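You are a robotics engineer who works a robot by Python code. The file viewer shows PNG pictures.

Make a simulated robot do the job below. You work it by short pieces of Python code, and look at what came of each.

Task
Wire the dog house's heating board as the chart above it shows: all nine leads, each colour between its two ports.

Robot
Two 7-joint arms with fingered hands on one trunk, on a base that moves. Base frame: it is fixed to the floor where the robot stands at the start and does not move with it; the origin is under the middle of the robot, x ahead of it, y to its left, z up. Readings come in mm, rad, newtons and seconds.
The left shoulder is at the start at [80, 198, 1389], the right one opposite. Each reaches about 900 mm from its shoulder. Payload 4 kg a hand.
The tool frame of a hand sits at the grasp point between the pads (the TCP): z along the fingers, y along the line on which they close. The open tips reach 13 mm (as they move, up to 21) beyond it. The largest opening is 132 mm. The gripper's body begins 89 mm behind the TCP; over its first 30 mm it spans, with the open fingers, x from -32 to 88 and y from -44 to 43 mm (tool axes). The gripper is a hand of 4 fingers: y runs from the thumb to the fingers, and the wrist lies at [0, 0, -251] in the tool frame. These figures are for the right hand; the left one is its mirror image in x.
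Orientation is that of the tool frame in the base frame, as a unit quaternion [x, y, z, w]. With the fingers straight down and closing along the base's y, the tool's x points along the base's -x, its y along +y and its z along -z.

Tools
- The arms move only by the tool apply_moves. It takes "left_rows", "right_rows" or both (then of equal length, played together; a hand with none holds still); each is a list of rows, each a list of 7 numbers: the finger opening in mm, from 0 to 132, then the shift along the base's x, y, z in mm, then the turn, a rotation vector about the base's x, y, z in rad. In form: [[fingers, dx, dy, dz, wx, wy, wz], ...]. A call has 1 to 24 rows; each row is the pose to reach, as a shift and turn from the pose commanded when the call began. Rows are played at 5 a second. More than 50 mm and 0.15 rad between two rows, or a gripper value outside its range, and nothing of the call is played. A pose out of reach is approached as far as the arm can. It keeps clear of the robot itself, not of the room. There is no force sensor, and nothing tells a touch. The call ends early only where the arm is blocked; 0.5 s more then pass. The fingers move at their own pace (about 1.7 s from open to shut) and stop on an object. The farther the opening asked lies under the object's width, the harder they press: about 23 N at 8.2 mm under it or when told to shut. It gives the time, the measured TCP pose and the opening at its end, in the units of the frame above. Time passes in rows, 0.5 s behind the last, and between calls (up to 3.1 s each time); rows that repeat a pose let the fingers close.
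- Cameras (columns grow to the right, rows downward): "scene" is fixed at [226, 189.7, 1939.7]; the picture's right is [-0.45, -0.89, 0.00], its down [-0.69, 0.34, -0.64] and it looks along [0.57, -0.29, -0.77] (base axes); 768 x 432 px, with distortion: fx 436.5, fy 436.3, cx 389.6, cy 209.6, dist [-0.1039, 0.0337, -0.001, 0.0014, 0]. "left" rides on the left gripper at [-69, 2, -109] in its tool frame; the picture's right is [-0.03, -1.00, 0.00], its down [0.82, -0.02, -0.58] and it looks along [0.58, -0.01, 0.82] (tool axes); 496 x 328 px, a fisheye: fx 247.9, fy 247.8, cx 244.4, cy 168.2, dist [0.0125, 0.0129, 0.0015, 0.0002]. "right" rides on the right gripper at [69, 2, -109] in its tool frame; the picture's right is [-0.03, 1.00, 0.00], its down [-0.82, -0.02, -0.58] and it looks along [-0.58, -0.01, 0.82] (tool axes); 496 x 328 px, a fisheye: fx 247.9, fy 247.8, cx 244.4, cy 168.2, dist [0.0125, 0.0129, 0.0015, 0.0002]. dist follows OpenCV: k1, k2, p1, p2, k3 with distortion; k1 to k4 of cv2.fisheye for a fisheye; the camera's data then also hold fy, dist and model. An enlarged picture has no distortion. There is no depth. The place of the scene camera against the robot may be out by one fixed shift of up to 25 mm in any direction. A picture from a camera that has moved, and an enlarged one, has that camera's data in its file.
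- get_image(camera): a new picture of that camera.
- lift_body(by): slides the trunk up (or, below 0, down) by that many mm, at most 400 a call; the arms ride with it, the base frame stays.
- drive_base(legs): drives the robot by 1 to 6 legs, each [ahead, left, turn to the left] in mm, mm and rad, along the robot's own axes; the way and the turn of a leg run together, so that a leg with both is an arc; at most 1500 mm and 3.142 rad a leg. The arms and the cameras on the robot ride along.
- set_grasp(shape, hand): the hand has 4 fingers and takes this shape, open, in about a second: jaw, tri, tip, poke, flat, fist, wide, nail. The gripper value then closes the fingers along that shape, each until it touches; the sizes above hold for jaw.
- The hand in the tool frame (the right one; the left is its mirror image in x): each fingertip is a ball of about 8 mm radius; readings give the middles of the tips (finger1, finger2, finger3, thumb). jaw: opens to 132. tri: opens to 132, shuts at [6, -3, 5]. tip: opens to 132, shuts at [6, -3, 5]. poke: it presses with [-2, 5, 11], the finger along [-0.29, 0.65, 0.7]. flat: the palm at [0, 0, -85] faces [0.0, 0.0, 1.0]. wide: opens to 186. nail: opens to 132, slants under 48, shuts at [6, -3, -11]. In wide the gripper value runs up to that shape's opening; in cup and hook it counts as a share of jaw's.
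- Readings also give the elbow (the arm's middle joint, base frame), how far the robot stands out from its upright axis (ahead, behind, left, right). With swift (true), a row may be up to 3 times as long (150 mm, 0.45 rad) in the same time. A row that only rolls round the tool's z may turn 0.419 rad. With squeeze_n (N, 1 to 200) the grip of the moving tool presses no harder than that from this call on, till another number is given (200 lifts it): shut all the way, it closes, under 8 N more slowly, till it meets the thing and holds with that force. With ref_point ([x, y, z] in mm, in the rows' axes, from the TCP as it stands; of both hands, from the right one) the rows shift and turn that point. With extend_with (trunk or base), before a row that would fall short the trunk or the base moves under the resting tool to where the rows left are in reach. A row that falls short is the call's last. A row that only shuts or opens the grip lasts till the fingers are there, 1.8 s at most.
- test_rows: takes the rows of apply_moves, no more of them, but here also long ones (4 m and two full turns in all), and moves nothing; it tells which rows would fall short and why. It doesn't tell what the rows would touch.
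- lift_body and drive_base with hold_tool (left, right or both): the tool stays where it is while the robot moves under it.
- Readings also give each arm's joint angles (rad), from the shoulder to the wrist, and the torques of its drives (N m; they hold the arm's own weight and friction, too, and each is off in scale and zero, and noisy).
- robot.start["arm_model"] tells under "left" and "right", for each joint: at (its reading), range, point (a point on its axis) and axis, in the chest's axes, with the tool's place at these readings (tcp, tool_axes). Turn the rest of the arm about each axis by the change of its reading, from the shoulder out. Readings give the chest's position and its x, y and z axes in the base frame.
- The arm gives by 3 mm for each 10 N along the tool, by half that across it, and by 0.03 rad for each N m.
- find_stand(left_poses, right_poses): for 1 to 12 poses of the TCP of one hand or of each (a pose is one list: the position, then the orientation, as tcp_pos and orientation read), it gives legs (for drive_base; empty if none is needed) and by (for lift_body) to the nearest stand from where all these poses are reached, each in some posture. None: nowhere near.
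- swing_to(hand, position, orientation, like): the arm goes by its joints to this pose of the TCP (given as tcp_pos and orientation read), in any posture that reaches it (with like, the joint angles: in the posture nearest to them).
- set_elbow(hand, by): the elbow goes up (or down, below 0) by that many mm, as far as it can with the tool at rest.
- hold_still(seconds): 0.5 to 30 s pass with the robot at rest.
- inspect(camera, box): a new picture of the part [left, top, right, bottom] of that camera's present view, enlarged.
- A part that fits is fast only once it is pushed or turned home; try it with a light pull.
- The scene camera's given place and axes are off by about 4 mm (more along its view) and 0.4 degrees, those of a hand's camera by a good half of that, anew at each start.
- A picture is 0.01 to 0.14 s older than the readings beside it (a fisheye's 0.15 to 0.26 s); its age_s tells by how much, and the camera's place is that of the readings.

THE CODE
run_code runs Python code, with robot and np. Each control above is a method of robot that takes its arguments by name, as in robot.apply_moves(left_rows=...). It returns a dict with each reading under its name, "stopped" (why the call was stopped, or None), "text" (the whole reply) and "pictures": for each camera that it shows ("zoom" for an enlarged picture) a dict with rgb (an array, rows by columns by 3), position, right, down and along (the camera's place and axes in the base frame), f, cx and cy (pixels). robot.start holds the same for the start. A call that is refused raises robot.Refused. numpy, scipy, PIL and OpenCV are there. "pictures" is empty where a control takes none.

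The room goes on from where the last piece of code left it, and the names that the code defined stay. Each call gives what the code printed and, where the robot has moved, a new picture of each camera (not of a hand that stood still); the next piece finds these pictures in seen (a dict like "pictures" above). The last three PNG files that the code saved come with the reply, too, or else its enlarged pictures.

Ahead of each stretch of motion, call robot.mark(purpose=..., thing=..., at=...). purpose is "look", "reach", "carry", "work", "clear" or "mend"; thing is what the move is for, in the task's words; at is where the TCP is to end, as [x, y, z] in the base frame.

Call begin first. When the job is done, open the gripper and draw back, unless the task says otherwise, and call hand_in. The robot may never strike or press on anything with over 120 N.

Request:
begin()

```text
The code runs in /workdir/runs/start0.
t: 0.0
left_tcp_pos: [458.0, 36.6, 986.0]
left_orientation: [0.001, 1.0, 0.0, -0.001]
left_grip_width: 132.0
left_shape: jaw
left_fingertips: [[-17.7, 74.4, 4.8], [18.2, 74.3, 4.5], [17.7, -74.6, 4.7], [-18.0, -73.3, 5.2]]
left_joint angles: [-0.401, -0.168, 0.988, 1.213, 1.941, 2.758, -2.37]
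left_joint torques: [-0.32, 9.68, 11.83, 5.09, -0.08, 0.14, 0.02]
left_elbow: [189.0, 153.1, 1139.7]
right_tcp_pos: [376.3, -264.6, 986.8]
right_orientation: [0.0, 1.0, 0.0, 0.0]
right_grip_width: 131.9
right_shape: jaw
right_fingertips: [[17.8, 73.8, 4.6], [-18.3, 74.4, 5.3], [-18.6, -73.8, 4.5], [18.3, -74.1, 5.5]]
right_joint angles: [0.22, -0.675, 1.223, 1.492, 1.922, 2.78, 0.131]
right_joint torques: [0.87, 5.89, 13.0, 7.39, 0.05, -0.06, 0.01]
right_elbow: [92.9, -199.1, 1131.3]
trunk travel left (down, up): [-798.0, 42.0]
robot x, y, heading: [-0.1, 2.0, -0.0]
stands out: [552.0, 275.0, 286.0, 346.0]
chest position: [2.2, -0.3, 1389.4]
chest axes: [[1.0, 0.0, -0.0015], [0.0, 1.0, 0.0005], [0.0015, -0.0005, 1.0]]
at 0 s; pictures: scene, right, left
```

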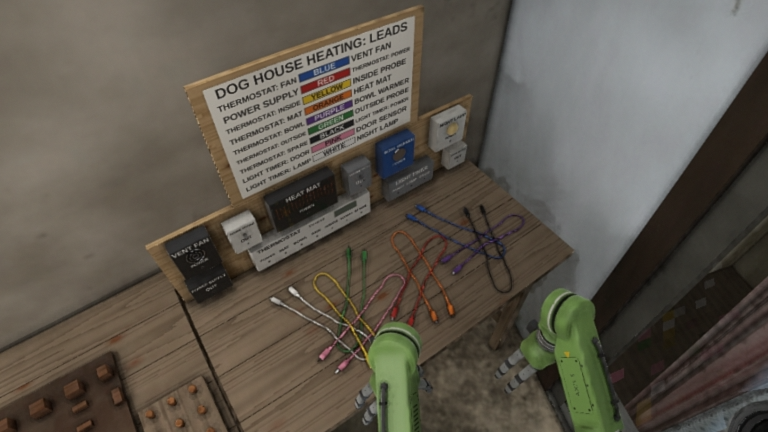

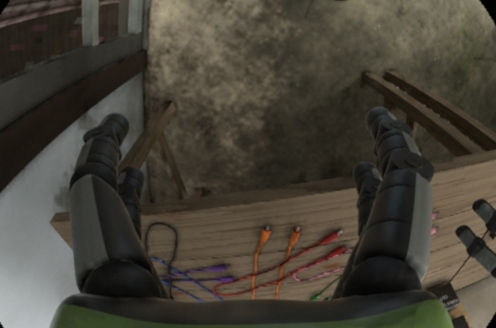

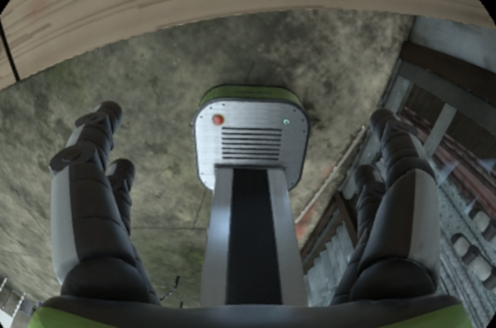

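```python
import json
print(robot.start.keys())
for k,v in robot.start.items():
    if k not in('pictures','text'): print(k, v)
for k,v in robot.start['pictures'].items():
    print(k,{a:b for a,b in v.items() if a!='rgb'})
from PIL import Image
r=robot.inspect(camera='scene',box=[190,0,440,210])
print({a:b for a,b in r['pictures']['zoom'].items() if a!='rgb'}, r['pictures']['zoom']['rgb'].shape)
r=robot.inspect(camera='scene',box=[140,170,330,320])
r=robot.inspect(camera='scene',box=[310,90,490,240])
```

```text
dict_keys(['stopped', 'text', 't', 'left_tcp_pos', 'left_orientation', 'left_grip_width', 'left_shape', 'left_fingertips', 'left_joint angles', 'left_joint torques', 'left_elbow', 'right_tcp_pos', 'right_orientation', 'right_grip_width', 'right_shape', 'right_fingertips', 'right_joint angles', 'right_joint torques', 'right_elbow', 'trunk travel left (down, up)', 'robot x, y, heading', 'stands out', 'chest position', 'chest axes', 'pictures', 'arm_model'])
stopped None
t 0.0
left_tcp_pos [458.0, 36.6, 986.0]
left_orientation [0.001, 1.0, 0.0, -0.001]
left_grip_width 132.0
left_shape jaw
left_fingertips [[-17.7, 74.4, 4.8], [18.2, 74.3, 4.5], [17.7, -74.6, 4.7], [-18.0, -73.3, 5.2]]
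left_joint angles [-0.401, -0.168, 0.988, 1.213, 1.941, 2.758, -2.37]
left_joint torques [-0.32, 9.68, 11.83, 5.09, -0.08, 0.14, 0.02]
left_elbow [189.0, 153.1, 1139.7]
right_tcp_pos [376.3, -264.6, 986.8]
right_orientation [0.0, 1.0, 0.0, 0.0]
right_grip_width 131.9
right_shape jaw
right_fingertips [[17.8, 73.8, 4.6], [-18.3, 74.4, 5.3], [-18.6, -73.8, 4.5], [18.3, -74.1, 5.5]]
right_joint angles [0.22, -0.675, 1.223, 1.492, 1.922, 2.78, 0.131]
right_joint torques [0.87, 5.89, 13.0, 7.39, 0.05, -0.06, 0.01]
right_elbow [92.9, -199.1, 1131.3]
trunk travel left (down, up) [-798.0, 42.0]
robot x, y, heading [-0.1, 2.0, -0.0]
stands out [552.0, 275.0, 286.0, 346.0]
chest position [2.2, -0.3, 1389.4]
chest axes [[1.0, 0.0, -0.0015], [0.0, 1.0, 0.0005], [0.0015, -0.0005, 1.0]]
arm_model {'left': {'at': [-0.40143, -0.1679, 0.98821, 1.213, 1.94116, 2.75814, -2.36946], 'range': [[-1.8675, 1.8675], [-1.15192, 2.16421], [-0.45379, 1.65806], [0.03491, 2.56563], [-2.86234, 2.86234], [-2.86234, 2.86234], [-3.00197, 3.00197]], 'point': [[77.7, 198.3, 100.2], [77.9, 198.2, 0.2], [52.3, 209.1, -165.5], [188.1, 151.5, -253.4], [283.3, 111.1, -241.9], [454.1, 38.6, -149.1], [454.3, 38.5, -219.1]], 'axis': [[-0.0015, 0.0005, 1.0], [-0.3908, -0.9205, -0.0001], [-0.3908, -0.9205, -0.0001], [-0.3908, -0.9205, -0.0001], [-0.8231, 0.3495, -0.4476], [-0.6218, 0.6045, 0.498], [-0.0024, 0.0012, 1.0]], 'slides': [False, False, False, False, False, False, False], 'tcp': [454.7, 38.3, -400.4], 'tool_axes': [[-1.0, -0.0005, -0.0024], [-0.0005, 1.0, -0.0012], [0.0024, -0.0012, -1.0]]}, 'right': {'at': [0.21904, -0.67544, 1.22295, 1.49243, 1.92073, 2.78066, 0.1309], 'range': [[-1.8675, 1.8675], [-1.15192, 2.16421], [-0.45379, 1.65806], [0.03491, 2.56563], [-2.86234, 2.86234], [-2.86234, 2.86234], [-3.00197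, 3.00197]], 'point': [[77.7, -196.8, 100.4], [77.9, -196.8, 0.4], [-24.4, -174.1, -130.9], [91.1, -199.8, -255.3], [192.0, -222.3, -243.2], [372.5, -262.4, -149.1], [372.7, -262.5, -219.1]], 'axis': [[0.0015, -0.0005, -1.0], [-0.2173, -0.9761, 0.0002], [-0.2173, -0.9761, 0.0002], [-0.2173, -0.9761, 0.0002], [0.87, -0.1936, 0.4535], [0.8597, 0.1127, -0.4982], [0.0023, -0.0005, -1.0]], 'slides': [False, False, False, False, False, False, False], 'tcp': [373.1, -262.6, -400.4], 'tool_axes': [[-1.0, 0.0002, -0.0023], [0.0002, 1.0, -0.0005], [0.0023, -0.0005, -1.0]]}}
scene {'position': array([ 226. ,  189.7, 1939.7]), 'right': array([-0.4471, -0.8945,  0.    ]), 'down': array([-0.6856,  0.3427, -0.6422]), 'along': array([ 0.5744, -0.2872, -0.7665]), 'f': 436.5, 'cx': 389.6, 'cy': 209.6, 'fy': 436.3, 'dist': array([-0.1039,  0.0337, -0.001 ,  0.0014,  0.    ]), 'model': 'radial', 'age_s': 0.112}
right {'position': array([ 308.3, -261.5, 1095.8]), 'right': array([2.400e-02, 9.997e-01, 4.000e-04]), 'down': array([ 0.8171, -0.0199,  0.5761]), 'along': array([ 0.576 , -0.0135, -0.8173]), 'f': 247.9, 'cx': 244.4, 'cy': 168.2, 'fy': 247.8, 'dist': array([0.0125, 0.0129, 0.0015, 0.0002]), 'model': 'fisheye', 'age_s': 0.194}
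left {'position': array([ 526.1,   38.7, 1096.2]), 'right': array([ 0.0248, -0.9997,  0.0014]), 'down': array([-0.8156, -0.0195,  0.5783]), 'along': array([-0.5781, -0.0155, -0.8159]), 'f': 247.9, 'cx': 244.4, 'cy': 168.2, 'fy': 247.8, 'dist': array([0.0125, 0.0129, 0.0015, 0.0002]), 'model': 'fisheye', 'age_s': 0.22}
{'position': array([ 226. ,  189.7, 1939.7]), 'right': array([-0.4471, -0.8945,  0.    ]), 'down': array([-0.6856,  0.3427, -0.6422]), 'along': array([ 0.5744, -0.2872, -0.7665]), 'f': 866.2, 'cx': 540.0, 'cy': 434.1, 'age_s': 0.112} (435, 768, 3)
at 0 s; pictures: 002_zoom.png, 003_zoom.png, 004_zoom.png
```

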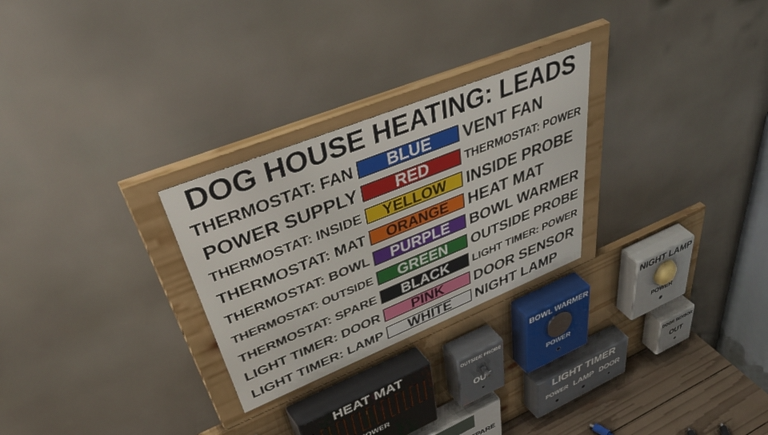

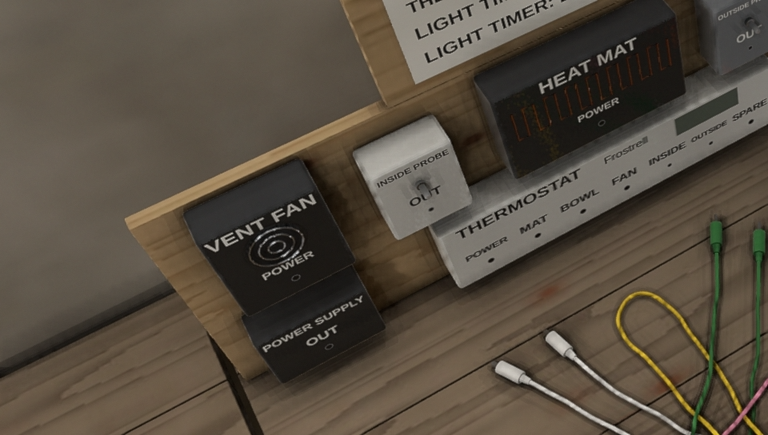

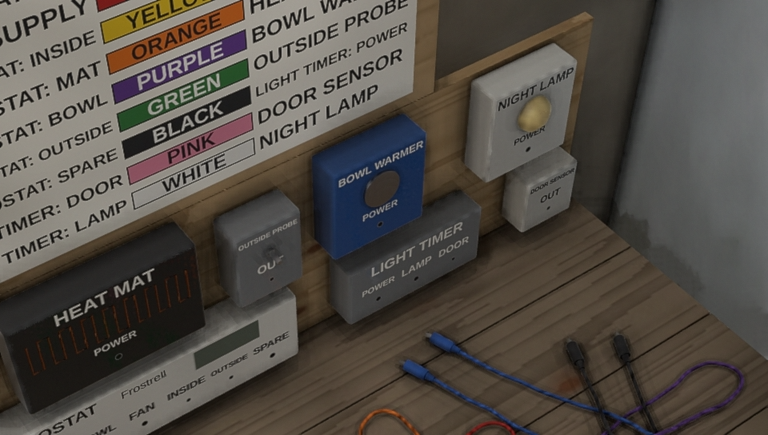

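```python
r=robot.inspect(camera='scene',box=[260,230,420,390])
r=robot.inspect(camera='scene',box=[370,190,540,340])
r=robot.inspect(camera='scene',box=[250,180,550,390])
```

```text
at 0 s; pictures: 005_zoom.png, 006_zoom.png, 007_zoom.png
```

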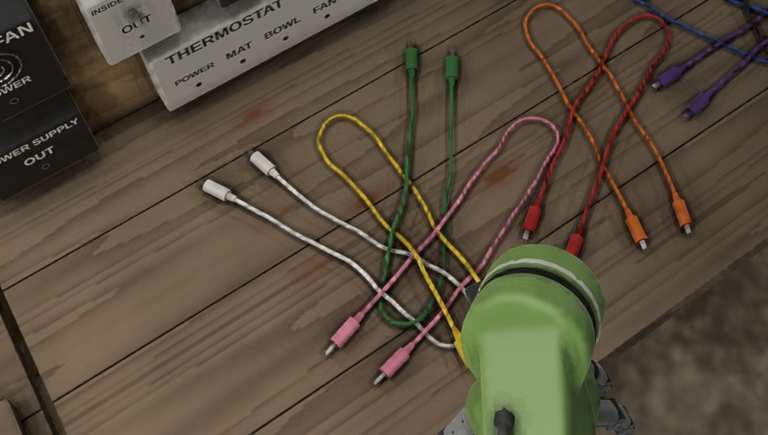

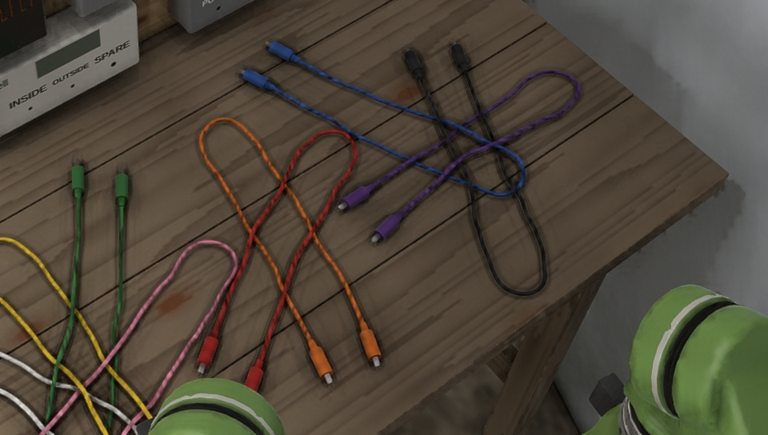

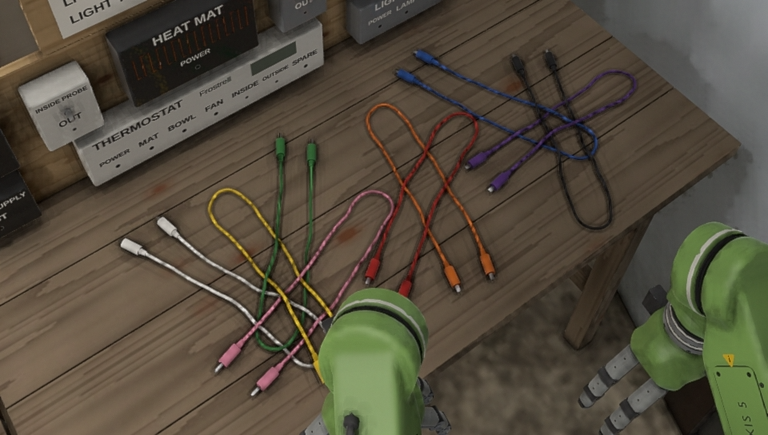

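```python
r=robot.inspect(camera='scene',box=[300,290,400,380])
print({a:b for a,b in r['pictures']['zoom'].items() if a!='rgb'})
r=robot.inspect(camera='scene',box=[380,220,480,330])
r=robot.inspect(camera='scene',box=[420,195,530,290])
```

```text
{'position': array([ 226. ,  189.7, 1939.7]), 'right': array([-0.4471, -0.8945,  0.    ]), 'down': array([-0.6856,  0.3427, -0.6422]), 'along': array([ 0.5744, -0.2872, -0.7665]), 'f': 2032.9, 'cx': 572.9, 'cy': -376.4, 'age_s': 0.112}
at 0 s; pictures: 008_zoom.png, 009_zoom.png, 010_zoom.png
```

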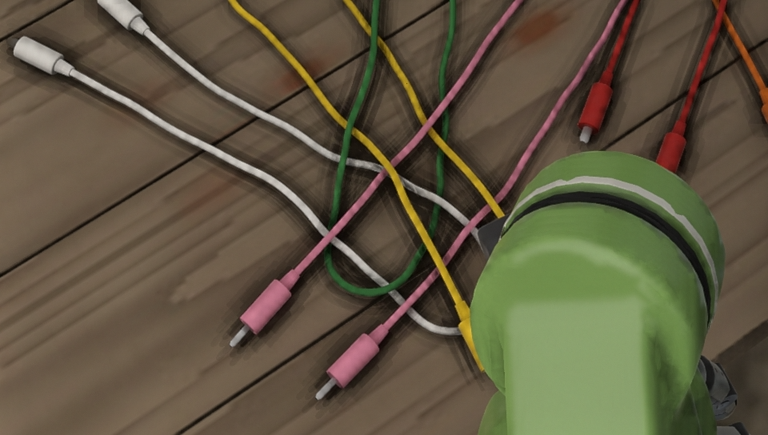

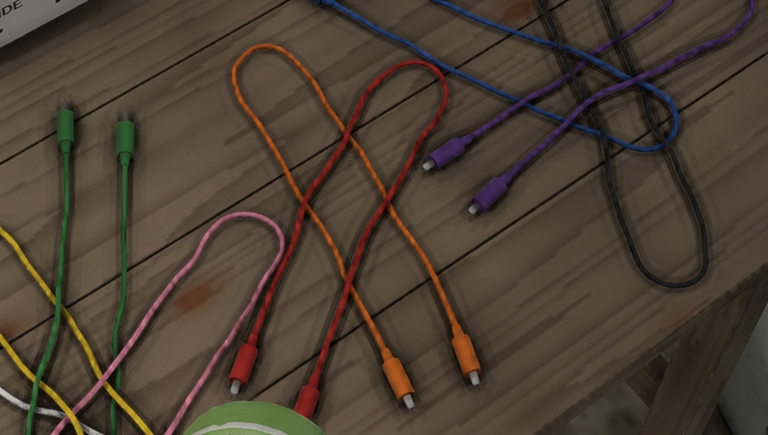

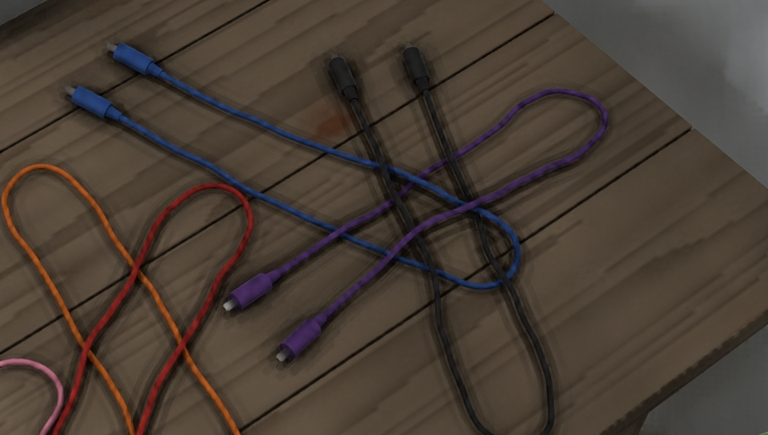

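```python
r=robot.inspect(camera='scene',box=[245,200,375,275])
r=robot.inspect(camera='scene',box=[165,215,275,305])
r=robot.inspect(camera='scene',box=[370,105,480,205])
```

```text
at 0 s; pictures: 011_zoom.png, 012_zoom.png, 013_zoom.png
```

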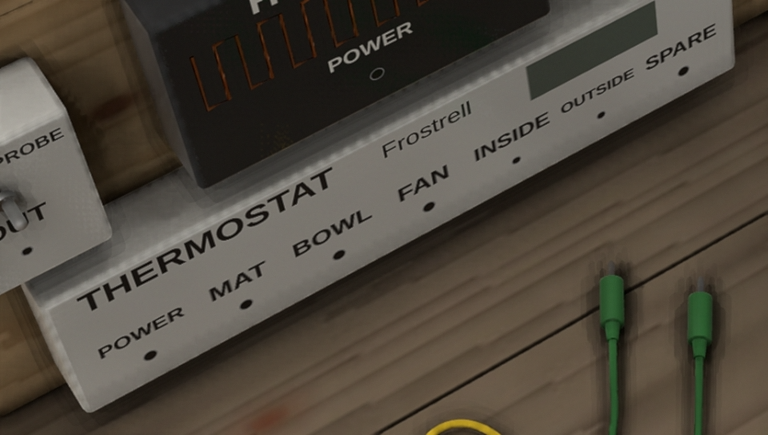

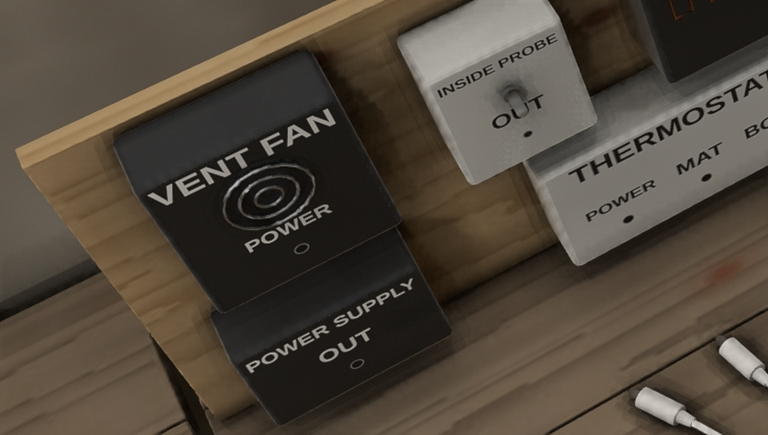

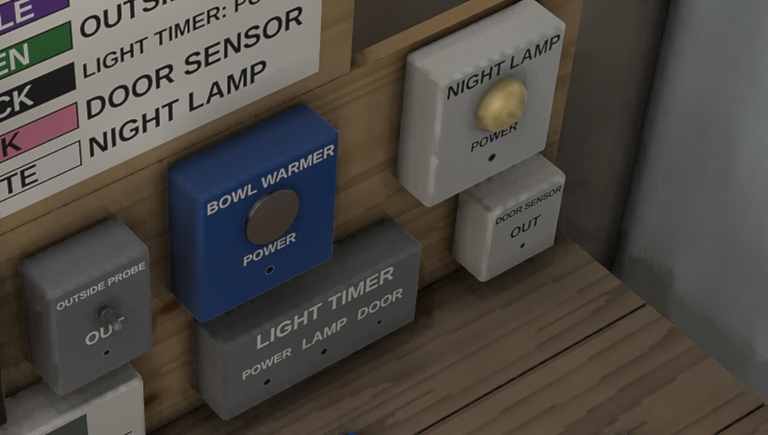

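```python
import cv2, numpy as np
from scipy.spatial.transform import Rotation as Rot
np.set_printoptions(precision=2,suppress=True,linewidth=160)
def camR(p): return np.array([p['right'],p['down'],p['along']],float)
def ray(p,uv):
    uv=np.array(uv,float).reshape(-1,1,2)
    K=np.array([[p['f'],0,p['cx']],[0,p.get('fy',p['f']),p['cy']],[0,0,1.]])
    m=p.get('model')
    if m=='fisheye': n=cv2.fisheye.undistortPoints(uv,K,np.array(p['dist'],float))
    elif m=='radial': n=cv2.undistortPointsIter(uv,K,np.array(p['dist'],float),None,None,(3,50,1e-9))
    else: n=(uv-[p['cx'],p['cy']])/p['f']
    n=n.reshape(-1,2); d=np.c_[n,np.ones(len(n))]@camR(p)
    d/=np.linalg.norm(d,axis=1)[:,None]
    return d[0] if len(d)==1 else d
def proj(p,X):
    X=np.array(X,float).reshape(-1,3); c=(X-p['position'])@camR(p).T
    K=np.array([[p['f'],0,p['cx']],[0,p.get('fy',p['f']),p['cy']],[0,0,1.]])
    m=p.get('model')
    if m=='fisheye':
        r=np.hypot(c[:,0],c[:,1]); th=np.arctan2(r,c[:,2]); k=p['dist']
        td=th*(1+k[0]*th**2+k[1]*th**4+k[2]*th**6+k[3]*th**8)
        u=c[:,:2]/np.maximum(r,1e-9)[:,None]*td[:,None]*[K[0,0],K[1,1]]+[K[0,2],K[1,2]]
    elif m=='radial': u=cv2.projectPoints(c,np.zeros(3),np.zeros(3),K,np.array(p['dist'],float))[0].reshape(-1,2)
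    else: u=c[:,:2]/c[:,2:]*p['f']+[p['cx'],p['cy']]
    return u[0] if len(u)==1 else u
def tri(obs):
    A=np.zeros((3,3));b=np.zeros(3);L=[]
    for p,uv in obs:
        d=ray(p,uv);M=np.eye(3)-np.outer(d,d);A+=M;b+=M@p['position'];L.append((M,p['position']))
    X=np.linalg.solve(A,b)
    return X,[round(float(np.linalg.norm(M@(X-o))),2) for M,o in L]
def onplane(p,uv,ax,val):
    d=np.atleast_2d(ray(p,uv)); t=(val-p['position'][ax])/d[:,ax]
    X=p['position']+d*t[:,None]
    return X[0] if len(X)==1 else X
def zoom(cam,box): return robot.inspect(camera=cam,box=[int(b) for b in box])['pictures']['zoom']
Z={}
Z['r0']=zoom('right',[200,205,360,310])
Z['s0']=zoom('scene',[380,220,480,330])
Z['r1']=zoom('right',[40,190,260,320])
for k in Z: print(k,{a:b for a,b in Z[k].items() if a!='rgb'})
```

```text
r0 {'position': array([ 308.3, -261.5, 1095.8]), 'right': array([0.02, 1.  , 0.  ]), 'down': array([ 0.82, -0.02,  0.58]), 'along': array([ 0.58, -0.01, -0.82]), 'f': 645.4, 'cx': 130.6, 'cy': -24.9, 'age_s': 0.194}
s0 {'position': array([ 226. ,  189.7, 1939.7]), 'right': array([-0.45, -0.89,  0.  ]), 'down': array([-0.69,  0.34, -0.64]), 'along': array([ 0.57, -0.29, -0.77]), 'f': 1702.2, 'cx': 224.5, 'cy': -40.6, 'age_s': 0.112}
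r1 {'position': array([ 308.3, -261.5, 1095.8]), 'right': array([0.02, 1.  , 0.  ]), 'down': array([ 0.82, -0.02,  0.58]), 'along': array([ 0.58, -0.01, -0.82]), 'f': 375.4, 'cx': 469.0, 'cy': 56.9, 'age_s': 0.194}
at 0 s; pictures: 014_zoom.png, 015_zoom.png, 016_zoom.png
```

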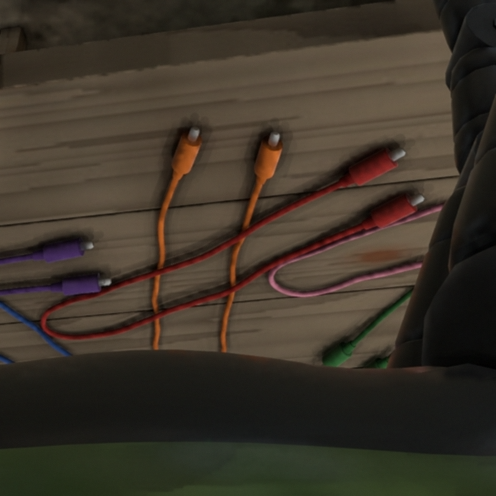

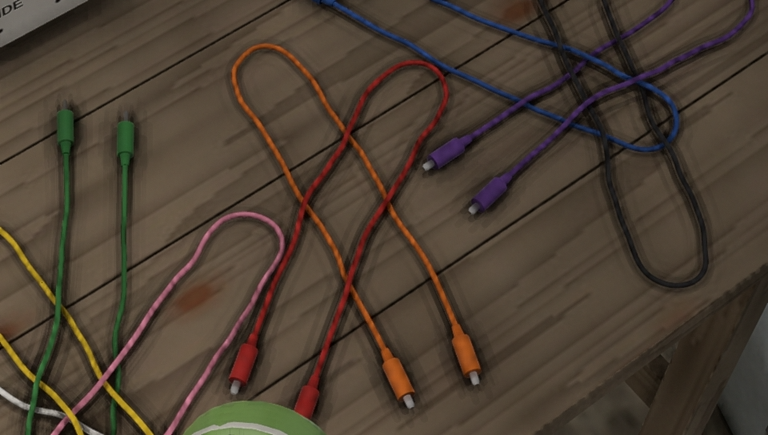

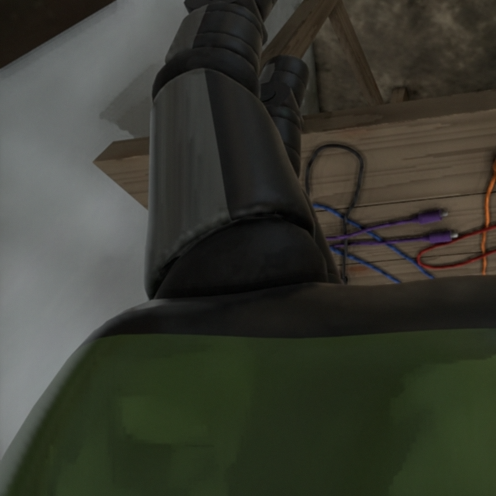

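```python
for n,a,b in [('or1',(195,130),(476,383)),('or2',(275,134),(411,406)),('red',(422,198),(234,391)),('pur1',(91,245),(471,212)),('pur2',(109,282),(425,168))]:
    print(n,*tri([(Z['r0'],a),(Z['s0'],b)]))
S0=robot.start['pictures']['scene']
```

```text
or1 [ 643.4  -224.01  799.65] [2.76, 2.76]
or2 [ 647.79 -171.12  801.39] [1.55, 1.55]
red [711.23 -60.84 808.46] [0.85, 0.85]
pur1 [ 765.77 -298.24  804.57] [5.7, 5.7]
pur2 [ 815.47 -286.35  806.5 ] [5.73, 5.73]
at 0 s; pictures: none, as the robot has not moved
```

```python
Z['th']=zoom('scene',[245,200,375,275]); Z['lf']=zoom('scene',[165,215,275,305]); Z['rt']=zoom('scene',[370,105,480,205])
Z['a']=zoom('scene',[260,230,420,390]);Z['b']=zoom('scene',[370,190,540,340]);Z['c']=zoom('scene',[420,195,530,290])
zt=797
print('board bottom left',onplane(Z['lf'],(215,420),2,zt), onplane(Z['lf'],(540,252),2,zt),'right',onplane(Z['rt'],(562,240),2,zt),onplane(Z['rt'],(440,285),2,zt))
for uv in [(573,252),(420,365),(476,165),(238,430),(175,292),(500,302)]: print(uv,onplane(S0,uv,2,zt))
plg={'white1':('a',(203,185),(232,197)),'white2':('a',(251,154),(274,174)),'pink1':('a',(327,355),(360,316)),'pink2':('a',(375,385),(412,346)),
'green1':('a',(412,43),(411,78)),'green2':('a',(452,51),(452,86)),'red1':('s0',(234,391),(250,343)),'or1':('s0',(476,383),(458,333)),'or2':('s0',(411,406),(391,358)),
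'pur1':('c',(278,360),(322,322)),'pur2':('c',(224,309),(273,277)),'blue1':('c',(68,92),(110,112)),'blue2':('c',(110,47),(152,68)),'blk1':('c',(335,55),(350,92)),'blk2':('c',(410,45),(421,83))}
for k,(z,a,b) in plg.items():
    A=onplane(Z[z],a,2,zt+6);B=onplane(Z[z],b,2,zt+6);print(k,A,B,round(np.linalg.norm(A-B),1),round(np.degrees(np.arctan2(*(A-B)[1::-1]))))
```

```text
board bottom left [1031.6   465.27  797.  ] [1061.8  253.4  797. ] right [1171.95 -608.42  797.  ] [1171.75 -484.38  797.  ]
(573, 252) [ 660.01 -685.2   797.  ]
(420, 365) [563.75 -69.34 797.  ]
(476, 165) [1132.7  -626.04  797.  ]
(238, 430) [614.67 414.04 797.  ]
(175, 292) [1081.36  488.46  797.  ]
(500, 302) [ 621.97 -369.43  797.  ]
white1 [926.79 227.5  803.  ] [898.48 203.4  803.  ] 37.2 40
white2 [940.31 168.21 803.  ] [904.82 153.3  803.  ] 38.5 23
pink1 [688.87 171.53 803.  ] [711.42 127.54 803.  ] 49.4 117
pink2 [640.11 139.91 803.  ] [659.42  92.38 803.  ] 51.3 112
green1 [999.28 -52.87 803.  ] [953.55 -32.05 803.  ] 50.2 -24
green2 [967.07 -91.17 803.  ] [921.8  -70.62 803.  ] 49.7 -24
red1 [712.89 -61.41 803.  ] [741.44 -88.94 803.  ] 39.7 136
or1 [ 640.43 -220.26  803.  ] [ 680.19 -229.54  803.  ] 40.8 167
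or2 [ 646.08 -169.3   803.  ] [ 684.86 -175.34  803.  ] 39.2 171
pur1 [ 763.85 -291.56  803.  ] [ 776.01 -334.1   803.  ] 44.2 106
pur2 [ 814.71 -279.99  803.  ] [ 822.08 -323.68  803.  ] 44.3 100
blue1 [1030.98 -274.35  803.  ] [1000.3  -293.14  803.  ] 36.0 31
blue2 [1055.66 -323.47  803.  ] [1023.33 -341.73  803.  ] 37.1 29
blk1 [ 972.66 -471.75  803.  ] [ 937.18 -462.01  803.  ] 36.8 -15
blk2 [ 955.61 -528.1   803.  ] [ 920.79 -514.22  803.  ] 37.5 -22
at 0 s; pictures: 020_zoom.png, 021_zoom.png, 022_zoom.png
```

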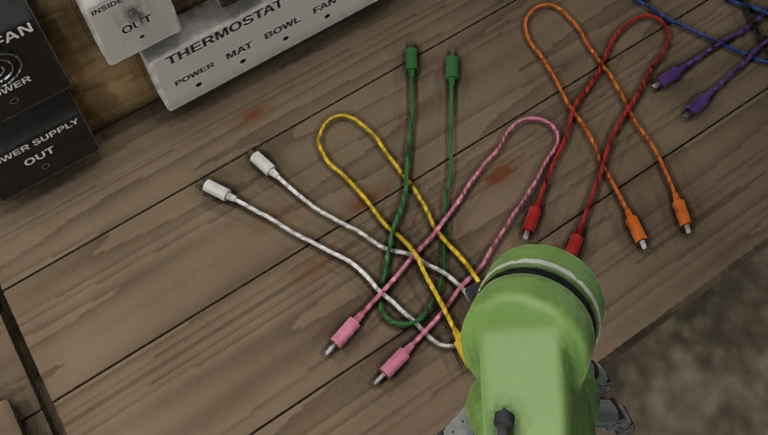

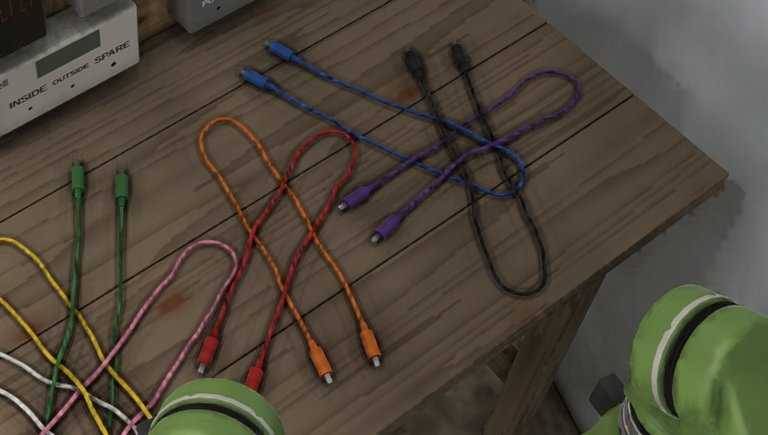

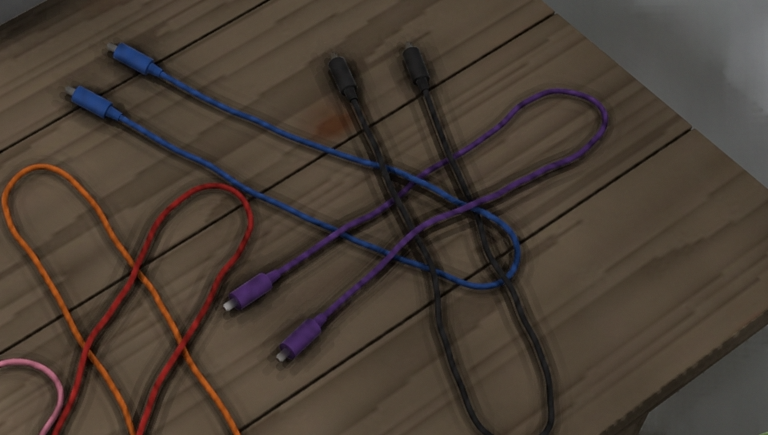

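```python
import time
robot.mark(purpose='reach',thing='red lead plug',at=[730,-80,805])
r=robot.set_grasp(shape='nail',hand='right')
print(r['text'])
```

```text
t: 0.9
left_tcp_pos: [458.1, 36.5, 986.4]
left_orientation: [0.001, 1.0, 0.0, -0.002]
left_grip_width: 132.0
left_shape: jaw
left_fingertips: [[-17.7, 74.4, 4.8], [18.2, 74.3, 4.5], [17.7, -74.6, 4.7], [-18.0, -73.3, 5.2]]
left_joint angles: [-0.401, -0.168, 0.991, 1.21, 1.939, 2.761, -2.372]
left_joint torques: [-0.63, 9.73, 11.78, 5.38, -0.1, 0.17, 0.03]
left_elbow: [189.0, 150.9, 1137.8]
right_tcp_pos: [376.4, -264.6, 987.1]
right_orientation: [0.0, 1.0, 0.001, -0.001]
right_grip_width: 131.9
right_shape: nail
right_fingertips: [[17.8, 73.8, 4.6], [-18.3, 74.4, 5.3], [-18.6, -73.8, 4.5], [18.3, -74.1, 5.5]]
right_joint angles: [0.22, -0.675, 1.227, 1.489, 1.92, 2.782, 0.129]
right_joint torques: [0.68, 6.05, 13.04, 7.47, 0.04, -0.08, 0.03]
right_elbow: [93.1, -197.5, 1132.5]
trunk travel left (down, up): [-798.0, 42.0]
robot x, y, heading: [-0.1, 2.0, -0.0]
stands out: [553.0, 275.0, 286.0, 346.0]
chest position: [2.2, -0.3, 1389.4]
chest axes: [[1.0, 0.0, -0.0015], [0.0, 1.0, 0.0005], [0.0015, -0.0005, 1.0]]
at 1 s; pictures: scene
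```

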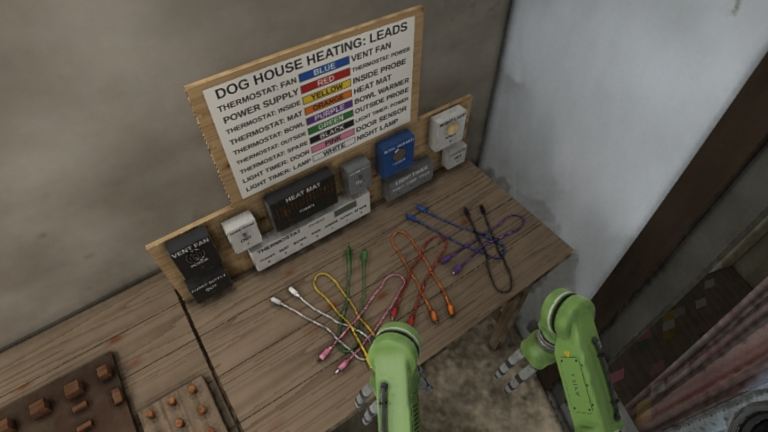

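```python
def onpl(p,uv,n,d0):
    d=np.atleast_2d(ray(p,uv)); t=(d0-p['position']@n)/(d@n)
    X=p['position']+d*t[:,None]
    return X[0] if len(X)==1 else X
# board direction from the horizontal edges
for nm,z,a,b in [('th bottom','th',(88,412),(733,67)),('top board','lf',(18,148),(400,2))]:
    A=onplane(Z[z],a,2,900);B=onplane(Z[z],b,2,900);print(nm,np.degrees(np.arctan2(B[0]-A[0],-(B[1]-A[1]))))
A=onplane(Z['lf'],(22,168),2,1000);B=onplane(Z['rt'],(578,0),2,1000);print(np.degrees(np.arctan2(B[0]-A[0],-(B[1]-A[1]))))
yaw=np.radians(7.4); nB=np.array([np.cos(yaw),np.sin(yaw),0]); tB=np.array([-np.sin(yaw),np.cos(yaw),0]); ez=np.array([0,0,1.])
RB=np.array([nB,tB,ez])
dB=np.array([1031.6,465.27,797])@nB; print(dB, np.array([1171.95,-608.42,797])@nB)
print('board corners',RB@onpl(Z['lf'],(22,168),nB,dB),RB@onpl(Z['lf'],(215,420),nB,dB))
for nm,z,bk,fr in [('vent','lf',(113,133),(140,190)),('inside','lf',(399,37),(427,88)),('lamp','rt',(407,57),(441,85)),('bowl','rt',(168,167),(200,200)),('door','rt',(457,192),(490,215)),('outs','rt',(21,263),(50,292)),('thermo','lf',(526,160),(553,197))]:
    Bk=onpl(Z[z],bk,nB,dB);Fr=onplane(Z[z],fr,2,Bk[2]);print(nm,RB@Bk,RB@Fr)
ports_px={'T_power':('th',(151,355)),'T_mat':('th',(246,304)),'T_bowl':('th',(339,254)),'T_fan':('th',(429,206)),'T_inside':('th',(516,160)),'T_outside':('th',(601,115)),'T_spare':('th',(683,71)),
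'heatmat':('th',(377,73)),'inside':('lf',(528,133)),'vent':('lf',(302,248)),'supply':('lf',(357,364)),'outside':('rt',(106,352)),'bowl':('rt',(269,270)),'L_power':('rt',(267,382)),'L_lamp':('rt',(324,351)),'L_door':('rt',(379,322)),'lamp':('rt',(492,157)),'door':('rt',(523,246))}
for k,(z,uv) in ports_px.items():
    X=onpl(Z[z],uv,nB,dB-45);print(k,X,RB@X)
```

```text
th bottom 8.788871334066263
top board 2.8013725419423876
7.1272781131245075
1082.9326983340386 1083.8272018851421
board corners [1082.93  327.37 1070.09] [1082.93  328.53  797.  ]
vent [1082.93  282.84 1066.25] [1038.55  281.21 1066.25]
inside [1082.93  135.05 1042.88] [1039.8   134.77 1042.88]
lamp [1082.93 -557.   1083.31] [1044.33 -557.83 1083.31]
bowl [1082.93 -351.9  1079.62] [1042.97 -351.78 1079.62]
door [1082.93 -622.05  920.5 ] [1047.22 -626.95  920.5 ]
outs [1082.93 -233.61 1052.78] [1048.36 -235.86 1052.78]
thermo [1082.93   99.56  893.82] [1047.58   96.37  893.82]
T_power [1021.52  193.52  850.99] [1037.93   60.34  850.99]
T_mat [1028.48  139.87  853.24] [1037.93    6.24  853.24]
T_bowl [1035.49   85.9   855.55] [1037.93  -48.18  855.55]
T_fan [1042.45   32.3   857.54] [1037.93 -102.23  857.54]
T_inside [1049.36  -20.86  859.19] [1037.93 -155.84  859.19]
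T_outside [1056.29  -74.2   860.88] [1037.93 -209.63  860.88]
T_spare [1063.15 -127.04  863.06] [1037.93 -262.91  863.06]
heatmat [1040.92   44.09  978.04] [1037.93  -90.35  978.04]
inside [1016.96  228.62  972.04] [1037.93   95.74  972.04]
vent [999.57 362.52 967.15] [1037.93  230.77  967.15]
supply [998.51 370.65 844.15] [1037.93  238.96  844.15]
outside [1063.92 -133.01  984.14] [1037.93 -268.93  984.14]
bowl [1081.65 -269.45  988.13] [1037.93 -406.52  988.13]
L_power [1081.71 -269.91  868.03] [1037.93 -406.98  868.03]
L_lamp [1088.64 -323.27  870.7 ] [1037.93 -460.79  870.7 ]
L_door [1095.49 -376.07  872.26] [1037.93 -514.03  872.26]
lamp [1108.01 -472.48  994.94] [1037.93 -611.25  994.94]
door [1114.26 -520.6   876.63] [1037.93 -659.77  876.63]
at 1 s; pictures: none, as the robot has not moved
```

```python
from scipy.optimize import least_squares
AM=robot.start['arm_model']
def fk(hand,q,pts=False):
    m=AM[hand];R=np.eye(3);t=np.zeros(3);P=[]
    for i in range(7):
        a=np.array(m['axis'][i]);a=a/np.linalg.norm(a);p=np.array(m['point'][i]);P.append(R@p+t)
        Ri=Rot.from_rotvec(a*(q[i]-m['at'][i])).as_matrix()
        t=t+R@(p-Ri@p);R=R@Ri
    T=R@np.array(m['tcp'])+t;Rt=R@np.array(m['tool_axes']).T
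    return (T,Rt,np.array(P)) if pts else (T,Rt)
def ik(hand,p,R,q0,w=0.5):
    rg=np.array(AM[hand]['range']);q0=np.clip(q0,rg[:,0]+.03,rg[:,1]-.03)
    def f(q):
        T,Rt=fk(hand,q);return np.r_[T-p,200*Rot.from_matrix(Rt@R.T).as_rotvec(),w*(q-q0)]
    s=least_squares(f,q0,bounds=(rg[:,0]+.02,rg[:,1]-.02),max_nfev=60)
    return s.x,np.linalg.norm(s.fun[:6])
def toolR(hand,yawd,tilt,roll=0):
    # plug direction yawd (deg, base), hand leaning back by tilt (deg), camera behind the plug
    a=np.radians(yawd);th=np.radians(tilt);f=np.array([np.cos(a),np.sin(a),0])
    z=f*np.sin(th)-ez*np.cos(th); xb=-f*np.cos(th)-ez*np.sin(th)
    x=xb if hand=='right' else -xb
    R=np.c_[x,np.cross(z,x),z]
    return Rot.from_rotvec(f*np.radians(roll)).as_matrix()@R
for h in('left','right'):
    print(h,fk(h,r[h+'_joint angles'])[0]+r['chest position'],r[h+'_tcp_pos'])
print('leg',onplane(S0,(495,348),2,0), 'wall',onplane(S0,(560,340),2,0),onplane(S0,(530,375),2,0))
R0=robot.start['pictures']['right']
for uv in [(186,200),(170,105),(365,75),(390,72),(147,110),(140,180)]: print(uv,onplane(R0,uv,2,0))
L0=robot.start['pictures']['left']
for uv in [(205,92),(250,84),(300,95),(196,170),(310,170)]: print(uv,onplane(L0,uv,2,100),onplane(L0,uv,2,200))
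for uv in [(216,168),(286,168)]: print(uv,onplane(L0,uv,2,250))
Z['l0']=zoom('left',[150,60,360,328])
```

```text
left [456.89  38.09 989.31] [458.1, 36.5, 986.4]
right [ 375.91 -263.22  989.79] [376.4, -264.6, 987.1]
leg [ 711.34 -599.15    0.  ] wall [ 600.02 -896.75    0.  ] [ 532.34 -666.43   -0.  ]
(186, 200) [1309.3  -641.48    0.  ]
(170, 105) [ 701.81 -626.67    0.  ]
(365, 75) [554.8  303.88   0.  ]
(390, 72) [525.96 441.19   0.  ]
(147, 110) [ 718.25 -750.65    0.  ]
(140, 180) [1151.41 -902.74    0.  ]
(205, 92) [206.32 193.93 100.  ] [238.42 178.35 200.  ]
(250, 84) [243.2    7.37 100.  ] [271.59  10.52 200.  ]
(300, 95) [ 205.29 -205.83  100.  ] [ 237.49 -181.28  200.  ]
(196, 170) [-196.58  261.96  100.  ] [-124.04  239.55  200.  ]
(310, 170) [-183.02 -312.86  100.  ] [-111.84 -277.57  200.  ]
(216, 168) [-75.28 141.84 250.  ]
(286, 168) [ -68.25 -152.88  250.  ]
at 1 s; pictures: 025_zoom.png
```

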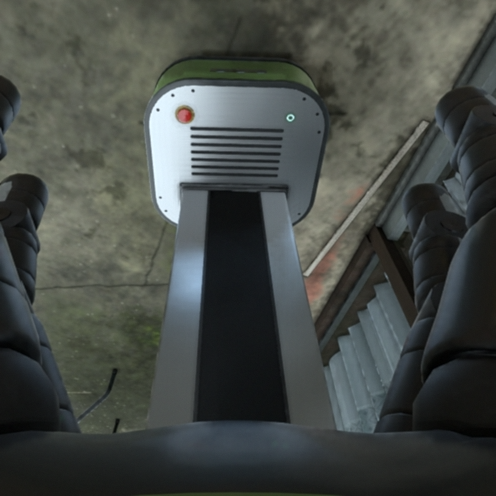

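```python
yaw=np.radians(8.9); nB=np.array([np.cos(yaw),np.sin(yaw),0]); tB=np.array([-np.sin(yaw),np.cos(yaw),0]); RB=np.array([nB,tB,ez])
dB=np.array([1031.6,465.27,797])@nB
PORT0={}
for k,(z,uv) in ports_px.items():
    X=onpl(Z[z],uv,nB,dB-40);PORT0[k]=X;print(k,X,RB@X)
def tochest(stand,p,R):
    x,y,h,zc=stand;Rz=Rot.from_euler('z',h,degrees=True).as_matrix()
    return Rz.T@(np.array(p)-[x,y,zc]),Rz.T@R
rng=np.random.default_rng(0)
def sols(hand,p,R,n=12):
    rg=np.array(AM[hand]['range']);out=[]
    for i in range(n):
        q0=rg[:,0]+(rg[:,1]-rg[:,0])*rng.random(7)
        q,e=ik(hand,p,R,q0,0.05)
        if e<1: out.append(q)
    return out
st=(330,-150,8.9,1300)
for k in['T_power','T_spare','lamp']:
    p,R=tochest(st,PORT0[k]-20*nB,toolR('right',8.9,35))
    print(k);[print(q) for q in sols('right',p,R)]
```

```text
T_power [1033.66  193.58  834.38] [1051.16   31.33  834.38]
T_mat [1042.2   139.02  834.66] [1051.16  -23.89  834.66]
T_bowl [1050.83   83.94  835.02] [1051.16  -79.65  835.02]
T_fan [1059.43   29.03  835.05] [1051.16 -135.22  835.05]
T_inside [1067.98  -25.63  834.74] [1051.16 -190.55  834.74]
T_outside [1076.6   -80.66  834.48] [1051.16 -246.25  834.48]
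T_spare [1085.17 -135.38  834.74] [1051.16 -301.63  834.74]
heatmat [1057.53   41.12  958.44] [1051.16 -122.99  958.44]
inside [1028.08  229.17  958.42] [1051.16   67.36  958.42]
vent [1006.94  364.17  957.87] [1051.16  204.    957.87]
supply [1005.67  372.33  834.01] [1051.16  212.26  834.01]
outside [1086.14 -141.56  958.81] [1051.16 -307.89  958.81]
bowl [1108.42 -283.82  958.36] [1051.16 -451.89  958.36]
L_power [1108.49 -284.3   834.48] [1051.16 -452.37  834.48]
L_lamp [1117.26 -340.3   835.23] [1051.16 -509.05  835.23]
L_door [1125.97 -395.89  834.85] [1051.16 -565.33  834.85]
lamp [1141.95 -497.95  958.59] [1051.16 -668.63  958.59]
door [1149.97 -549.14  833.9 ] [1051.16 -720.44  833.9 ]
T_power
T_spare
[-0.18  0.28  0.88  0.32  2.73  1.03  1.54]
[-0.18  0.52  0.07  1.11  2.66  1.3   1.41]
[-0.18  0.29  0.98  0.13  2.75  0.95  1.57]
[-0.18  0.55  0.02  1.14  0.25 -1.31 -1.  ]
[-0.18  0.56 -0.02  1.17  2.66  1.31  1.41]
[-0.18  0.65 -0.2   1.26  2.66  1.32  1.41]
[-0.18  0.28  0.86  0.34  0.14 -1.04 -1.05]
[-0.18  0.31  0.64  0.63  0.19 -1.16 -1.03]
lamp
[ 0.49  0.63  0.56  0.58  0.72 -1.47 -1.66]
[ 0.49  0.62  0.86  0.14  0.67 -1.28 -1.78]
at 1 s; pictures: none, as the robot has not moved
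```

```python
PL0={}
for k,(z,a,b) in plg.items():
    A=onplane(Z[z],a,2,zt+7);B=onplane(Z[z],b,2,zt+7);d=(A-B)/np.linalg.norm(A-B);PL0[k]=(B+13*d,np.degrees(np.arctan2(d[1],d[0])))
PL0['yel1']=(np.array([625,55,804.]),175)
seeds={'right':[np.array([0,.4,.4,.9,2.5,1.5,q7]) for q7 in(1.3,-1,-2.5)]+[np.array([0,-.3,1,.9,1.9,2.5,q7]) for q7 in(0,-2)],
       'left':[np.array([0,.4,.4,.9,2.5,1.5,q7]) for q7 in(1.9,0,-2.5)]+[np.array([0,-.3,1,.9,1.9,2.5,q7]) for q7 in(0.8,-2)]}
def reach(hand,st,p,R):
    pc,Rc=tochest(st,p,R);best=(None,1e9)
    for s in seeds[hand]:
        q,e=ik(hand,pc,Rc,s,0.1)
        if e<best[1] and q[5]>0: best=(q,e)
        if best[1]<1: break
    return best
for st in[(420,-170,8.9,1250),(420,-170,8.9,1320)]:
    print(st)
    for k in PORT0:
        s=''
        for h in('left','right'):
            q,e=reach(h,st,PORT0[k]-15*nB,toolR(h,8.9,35)); s+=f' {h} '+(str(q) if e<1 else f'-- {e:.0f}').ljust(48)
        print(k.ljust(10),s)
    for k,(p,a) in PL0.items():
        s=''
        for h in('left','right'):
            q,e=reach(h,st,p,toolR(h,a,35)); s+=f' {h} '+(str(q) if e<1 else f'-- {e:.0f}').ljust(48)
        print(k.ljust(10),s)
```

```text
left [-0.1   0.01  0.62  1.3   2.61  1.57  1.21]      right [-0.69  0.57  0.31  0.83  2.32  1.48  1.87]     
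T_fan       left [-0.23  0.04  0.62  1.26  2.54  1.57  1.33]      right [-0.61  0.4   0.42  0.98  2.34  1.54  1.73]     
T_inside    left [-0.35  0.1   0.6   1.2   2.47  1.57  1.45]      right [-0.51  0.27  0.48  1.11  2.38  1.57  1.62]     
T_outside   left [-0.46  0.19  0.56  1.11  2.41  1.56  1.57]      right [-0.41  0.16  0.53  1.2   2.44  1.58  1.5 ]     
T_spare     left [-0.56  0.3   0.51  1.    2.37  1.54  1.68]      right [-0.29  0.09  0.55  1.27  2.5   1.59  1.38]     
heatmat     left [-0.2   0.06  0.89  1.26  2.39  1.95  1.1 ]      right [-0.62  0.45  0.62  0.99  2.2   1.88  1.51]     
inside      left [0.24 0.09 0.84 1.28 2.63 1.97 0.74]             right -- 9                                            
vent        left [0.51 0.28 0.75 1.09 2.81 1.92 0.52]             right -- 84                                           
supply      left -- 13                                            right -- 113                                          
outside     left [-0.57  0.34  0.75  0.99  2.22  1.88  1.46]      right [-0.28  0.12  0.8   1.29  2.33  1.98  1.14]     
bowl        left [-0.78  0.82  0.39  0.64  2.21  1.69  1.8 ]      right [0.05 0.05 0.84 1.33 2.52 1.98 0.88]            
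L_power     left [-0.78  0.89  0.11  0.53  2.31  1.32  2.09]      right [0.05 0.02 0.58 1.34 2.7  1.58 1.05]            
L_lamp      left -- 17                                            right [0.18 0.05 0.57 1.31 2.78 1.59 0.92]            
L_door      left -- 47                                            right [0.31 0.13 0.47 1.32 2.84 1.61 0.8 ]            
lamp        left -- 84                                            right [0.51 0.29 0.72 1.12 2.8  1.93 0.52]            
door        left -- 140                                           right -- 21                                           
white1      left [ 0.08 -0.27  0.59  1.6   2.38  1.63  1.53]      right [-0.89  0.55  0.29  0.82  2.57  1.27  1.61]     
white2      left [ 0.05 -0.32  0.58  1.67  2.56  1.58  1.29]      right [-0.9   0.44  0.34  0.93  2.34  1.45  1.85]     
pink1       left [-0.24 -0.78  1.32  1.17  1.47  2.65  2.43]      right -- 26                                           
pink2       left [-0.43 -1.03  1.36  1.34  1.47  2.7   2.5 ]      right -- 18                                           
green1      left [-0.2   0.22 -0.21  1.98  2.84  1.7   0.7 ]      right [-0.73  0.25  0.45  1.07  1.92  1.95  2.18]     
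green2      left [-0.31 -0.27  0.57  1.61  2.83  1.59  0.84]      right [-0.73  0.05  0.54  1.26  1.88  2.03  2.1 ]     
red1        left -- 1                                             right [-0.36 -0.46  1.03  1.22  2.8   2.48 -1.08]     
or1         left [-0.87 -0.1   1.48  0.05  2.38  2.6  -2.11]      right -- 5                                            
or2         left [-0.75 -0.31  1.64  0.11  2.31  2.65 -2.2 ]      right [-0.35 -0.83  1.64  0.76  2.32  2.78 -2.04]     
pur1        left -- 3                                             right [ 0.52 -0.88  1.49  1.02  2.6   2.6  -1.58]     
pur2        left -- 10                                            right [ 0.46 -0.61  1.17  1.19  2.64  2.64 -1.39]     
blue1       left [-0.91  0.8   0.14  0.57  2.05  1.64  2.47]      right -- 9                                            
blue2       left -- 16                                            right -- 13                                           
blk1        left [-1.09  0.78  0.15  0.59  2.38  1.25  2.01]      right [ 0.41 -0.4   0.55  1.79  2.67  1.58  1.11]     
blk2        left -- 1                                             right [ 0.55 -0.4   0.55  1.78  2.68  1.58  1.09]     
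yel1        left -- 27                                            right [-0.87 -0.03  1.05  0.63  2.79  2.42 -1.27]     
(420, -170, 8.9, 1320)
T_power     left [0.15 0.16 0.23 1.39 2.84 1.39 1.01]             right -- 31                                           
T_mat       left [0.03 0.03 0.48 1.24 2.78 1.34 1.17]             right -- 3                                            
T_bowl      left [-0.1   0.04  0.48  1.22  2.7   1.34  1.31]      right [-0.69  0.66  0.15  0.7   2.37  1.24  2.05]     
T_fan       left [-0.23  0.07  0.48  1.18  2.62  1.34  1.45]      right [-0.61  0.45  0.27  0.88  2.4   1.31  1.89]     
T_inside    left [-0.35  0.13  0.46  1.12  2.54  1.34  1.58]      right [-0.51  0.3   0.35  1.01  2.45  1.34  1.76]     
T_outside   left [-0.46  0.23  0.42  1.03  2.48  1.33  1.71]      right [-0.41  0.19  0.4   1.11  2.51  1.35  1.64]     
T_spare     left [-0.56  0.35  0.36  0.91  2.43  1.32  1.83]      right [-0.29  0.12  0.43  1.18  2.58  1.35  1.51]     
heatmat     left [-0.2   0.03  0.74  1.28  2.49  1.74  1.22]      right [-0.62  0.43  0.5   0.99  2.28  1.69  1.65]     
inside      left [0.24 0.05 0.71 1.29 2.74 1.75 0.82]             right -- 18                                           
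vent        left [ 0.51  0.54 -0.01  1.54  2.84  1.84  0.54]      right -- 95                                           
supply      left -- 29                                            right -- 134                                          
outside     left [-0.57  0.31  0.61  1.01  2.31  1.7   1.59]      right [-0.28  0.09  0.66  1.3   2.44  1.76  1.27]     
bowl        left [-0.78  0.82  0.26  0.62  2.27  1.51  1.95]      right [0.05 0.03 0.68 1.36 2.63 1.76 0.98]            
L_power     left -- 9                                             right [0.05 0.05 0.44 1.26 2.8  1.34 1.13]            
L_lamp      left -- 37                                            right [ 0.18  0.38 -0.21  1.63  2.84  1.43  0.97]     
L_door      left -- 67                                            right -- 10                                           
lamp        left -- 95                                            right [ 0.51  0.54 -0.02  1.54  2.84  1.85  0.54]     
door        left -- 161                                           right -- 37                                           
white1      left [ 0.08 -0.24  0.48  1.48  2.46  1.38  1.68]      right [-0.89  0.67  0.1   0.64  2.62  0.99  1.77]     
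white2      left [ 0.05 -0.29  0.47  1.55  2.65  1.32  1.42]      right [-0.9   0.53  0.18  0.78  2.39  1.2   2.04]     
pink1       left [-0.24 -0.53  0.83  1.34  1.59  2.52  2.58]      right -- 46                                           
pink2       left [-0.43 -0.73  0.86  1.48  1.58  2.58  2.64]      right -- 37                                           
green1      left -- 15                                            right [-0.73  0.32  0.29  0.97  2.02  1.72  2.4 ]     
green2      left -- 7                                             right [-0.73  0.1   0.38  1.17  1.99  1.8   2.32]     
red1        left [-0.69 -0.14  1.37  0.05  2.09  2.4  -2.71]      right [-0.36 -0.08  0.21  1.61  2.84  2.41 -1.05]     
or1         left [-0.87 -0.02  1.18  0.16  2.53  2.38 -1.97]      right [-0.17 -0.81  1.36  0.91  2.41  2.6  -2.03]     
or2         left [-0.75 -0.21  1.39  0.12  2.51  2.36 -2.02]      right [-0.35 -0.66  1.3   0.84  2.5   2.56 -1.88]     
pur1        left -- 21                                            right [ 0.52 -0.53  0.8   1.37  2.58  2.63 -1.59]     
pur2        left -- 28                                            right [ 0.46 -0.43  0.8   1.27  2.78  2.43 -1.29]     
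blue1       left -- 8                                             right -- 25                                           
blue2       left -- 36                                            right -- 30                                           
blk1        left -- 7                                             right [ 0.41 -0.36  0.41  1.68  2.76  1.32  1.21]     
blk2        left -- 25                                            right [ 0.55 -0.35  0.4   1.68  2.78  1.32  1.18]     
yel1        left [-0.14 -0.87  1.64  0.57  2.07  2.53 -2.69]      right [-0.87  0.17  0.47  0.95  2.84  2.33 -1.24]
at 1 s; pictures: none, as the robot has not moved
```

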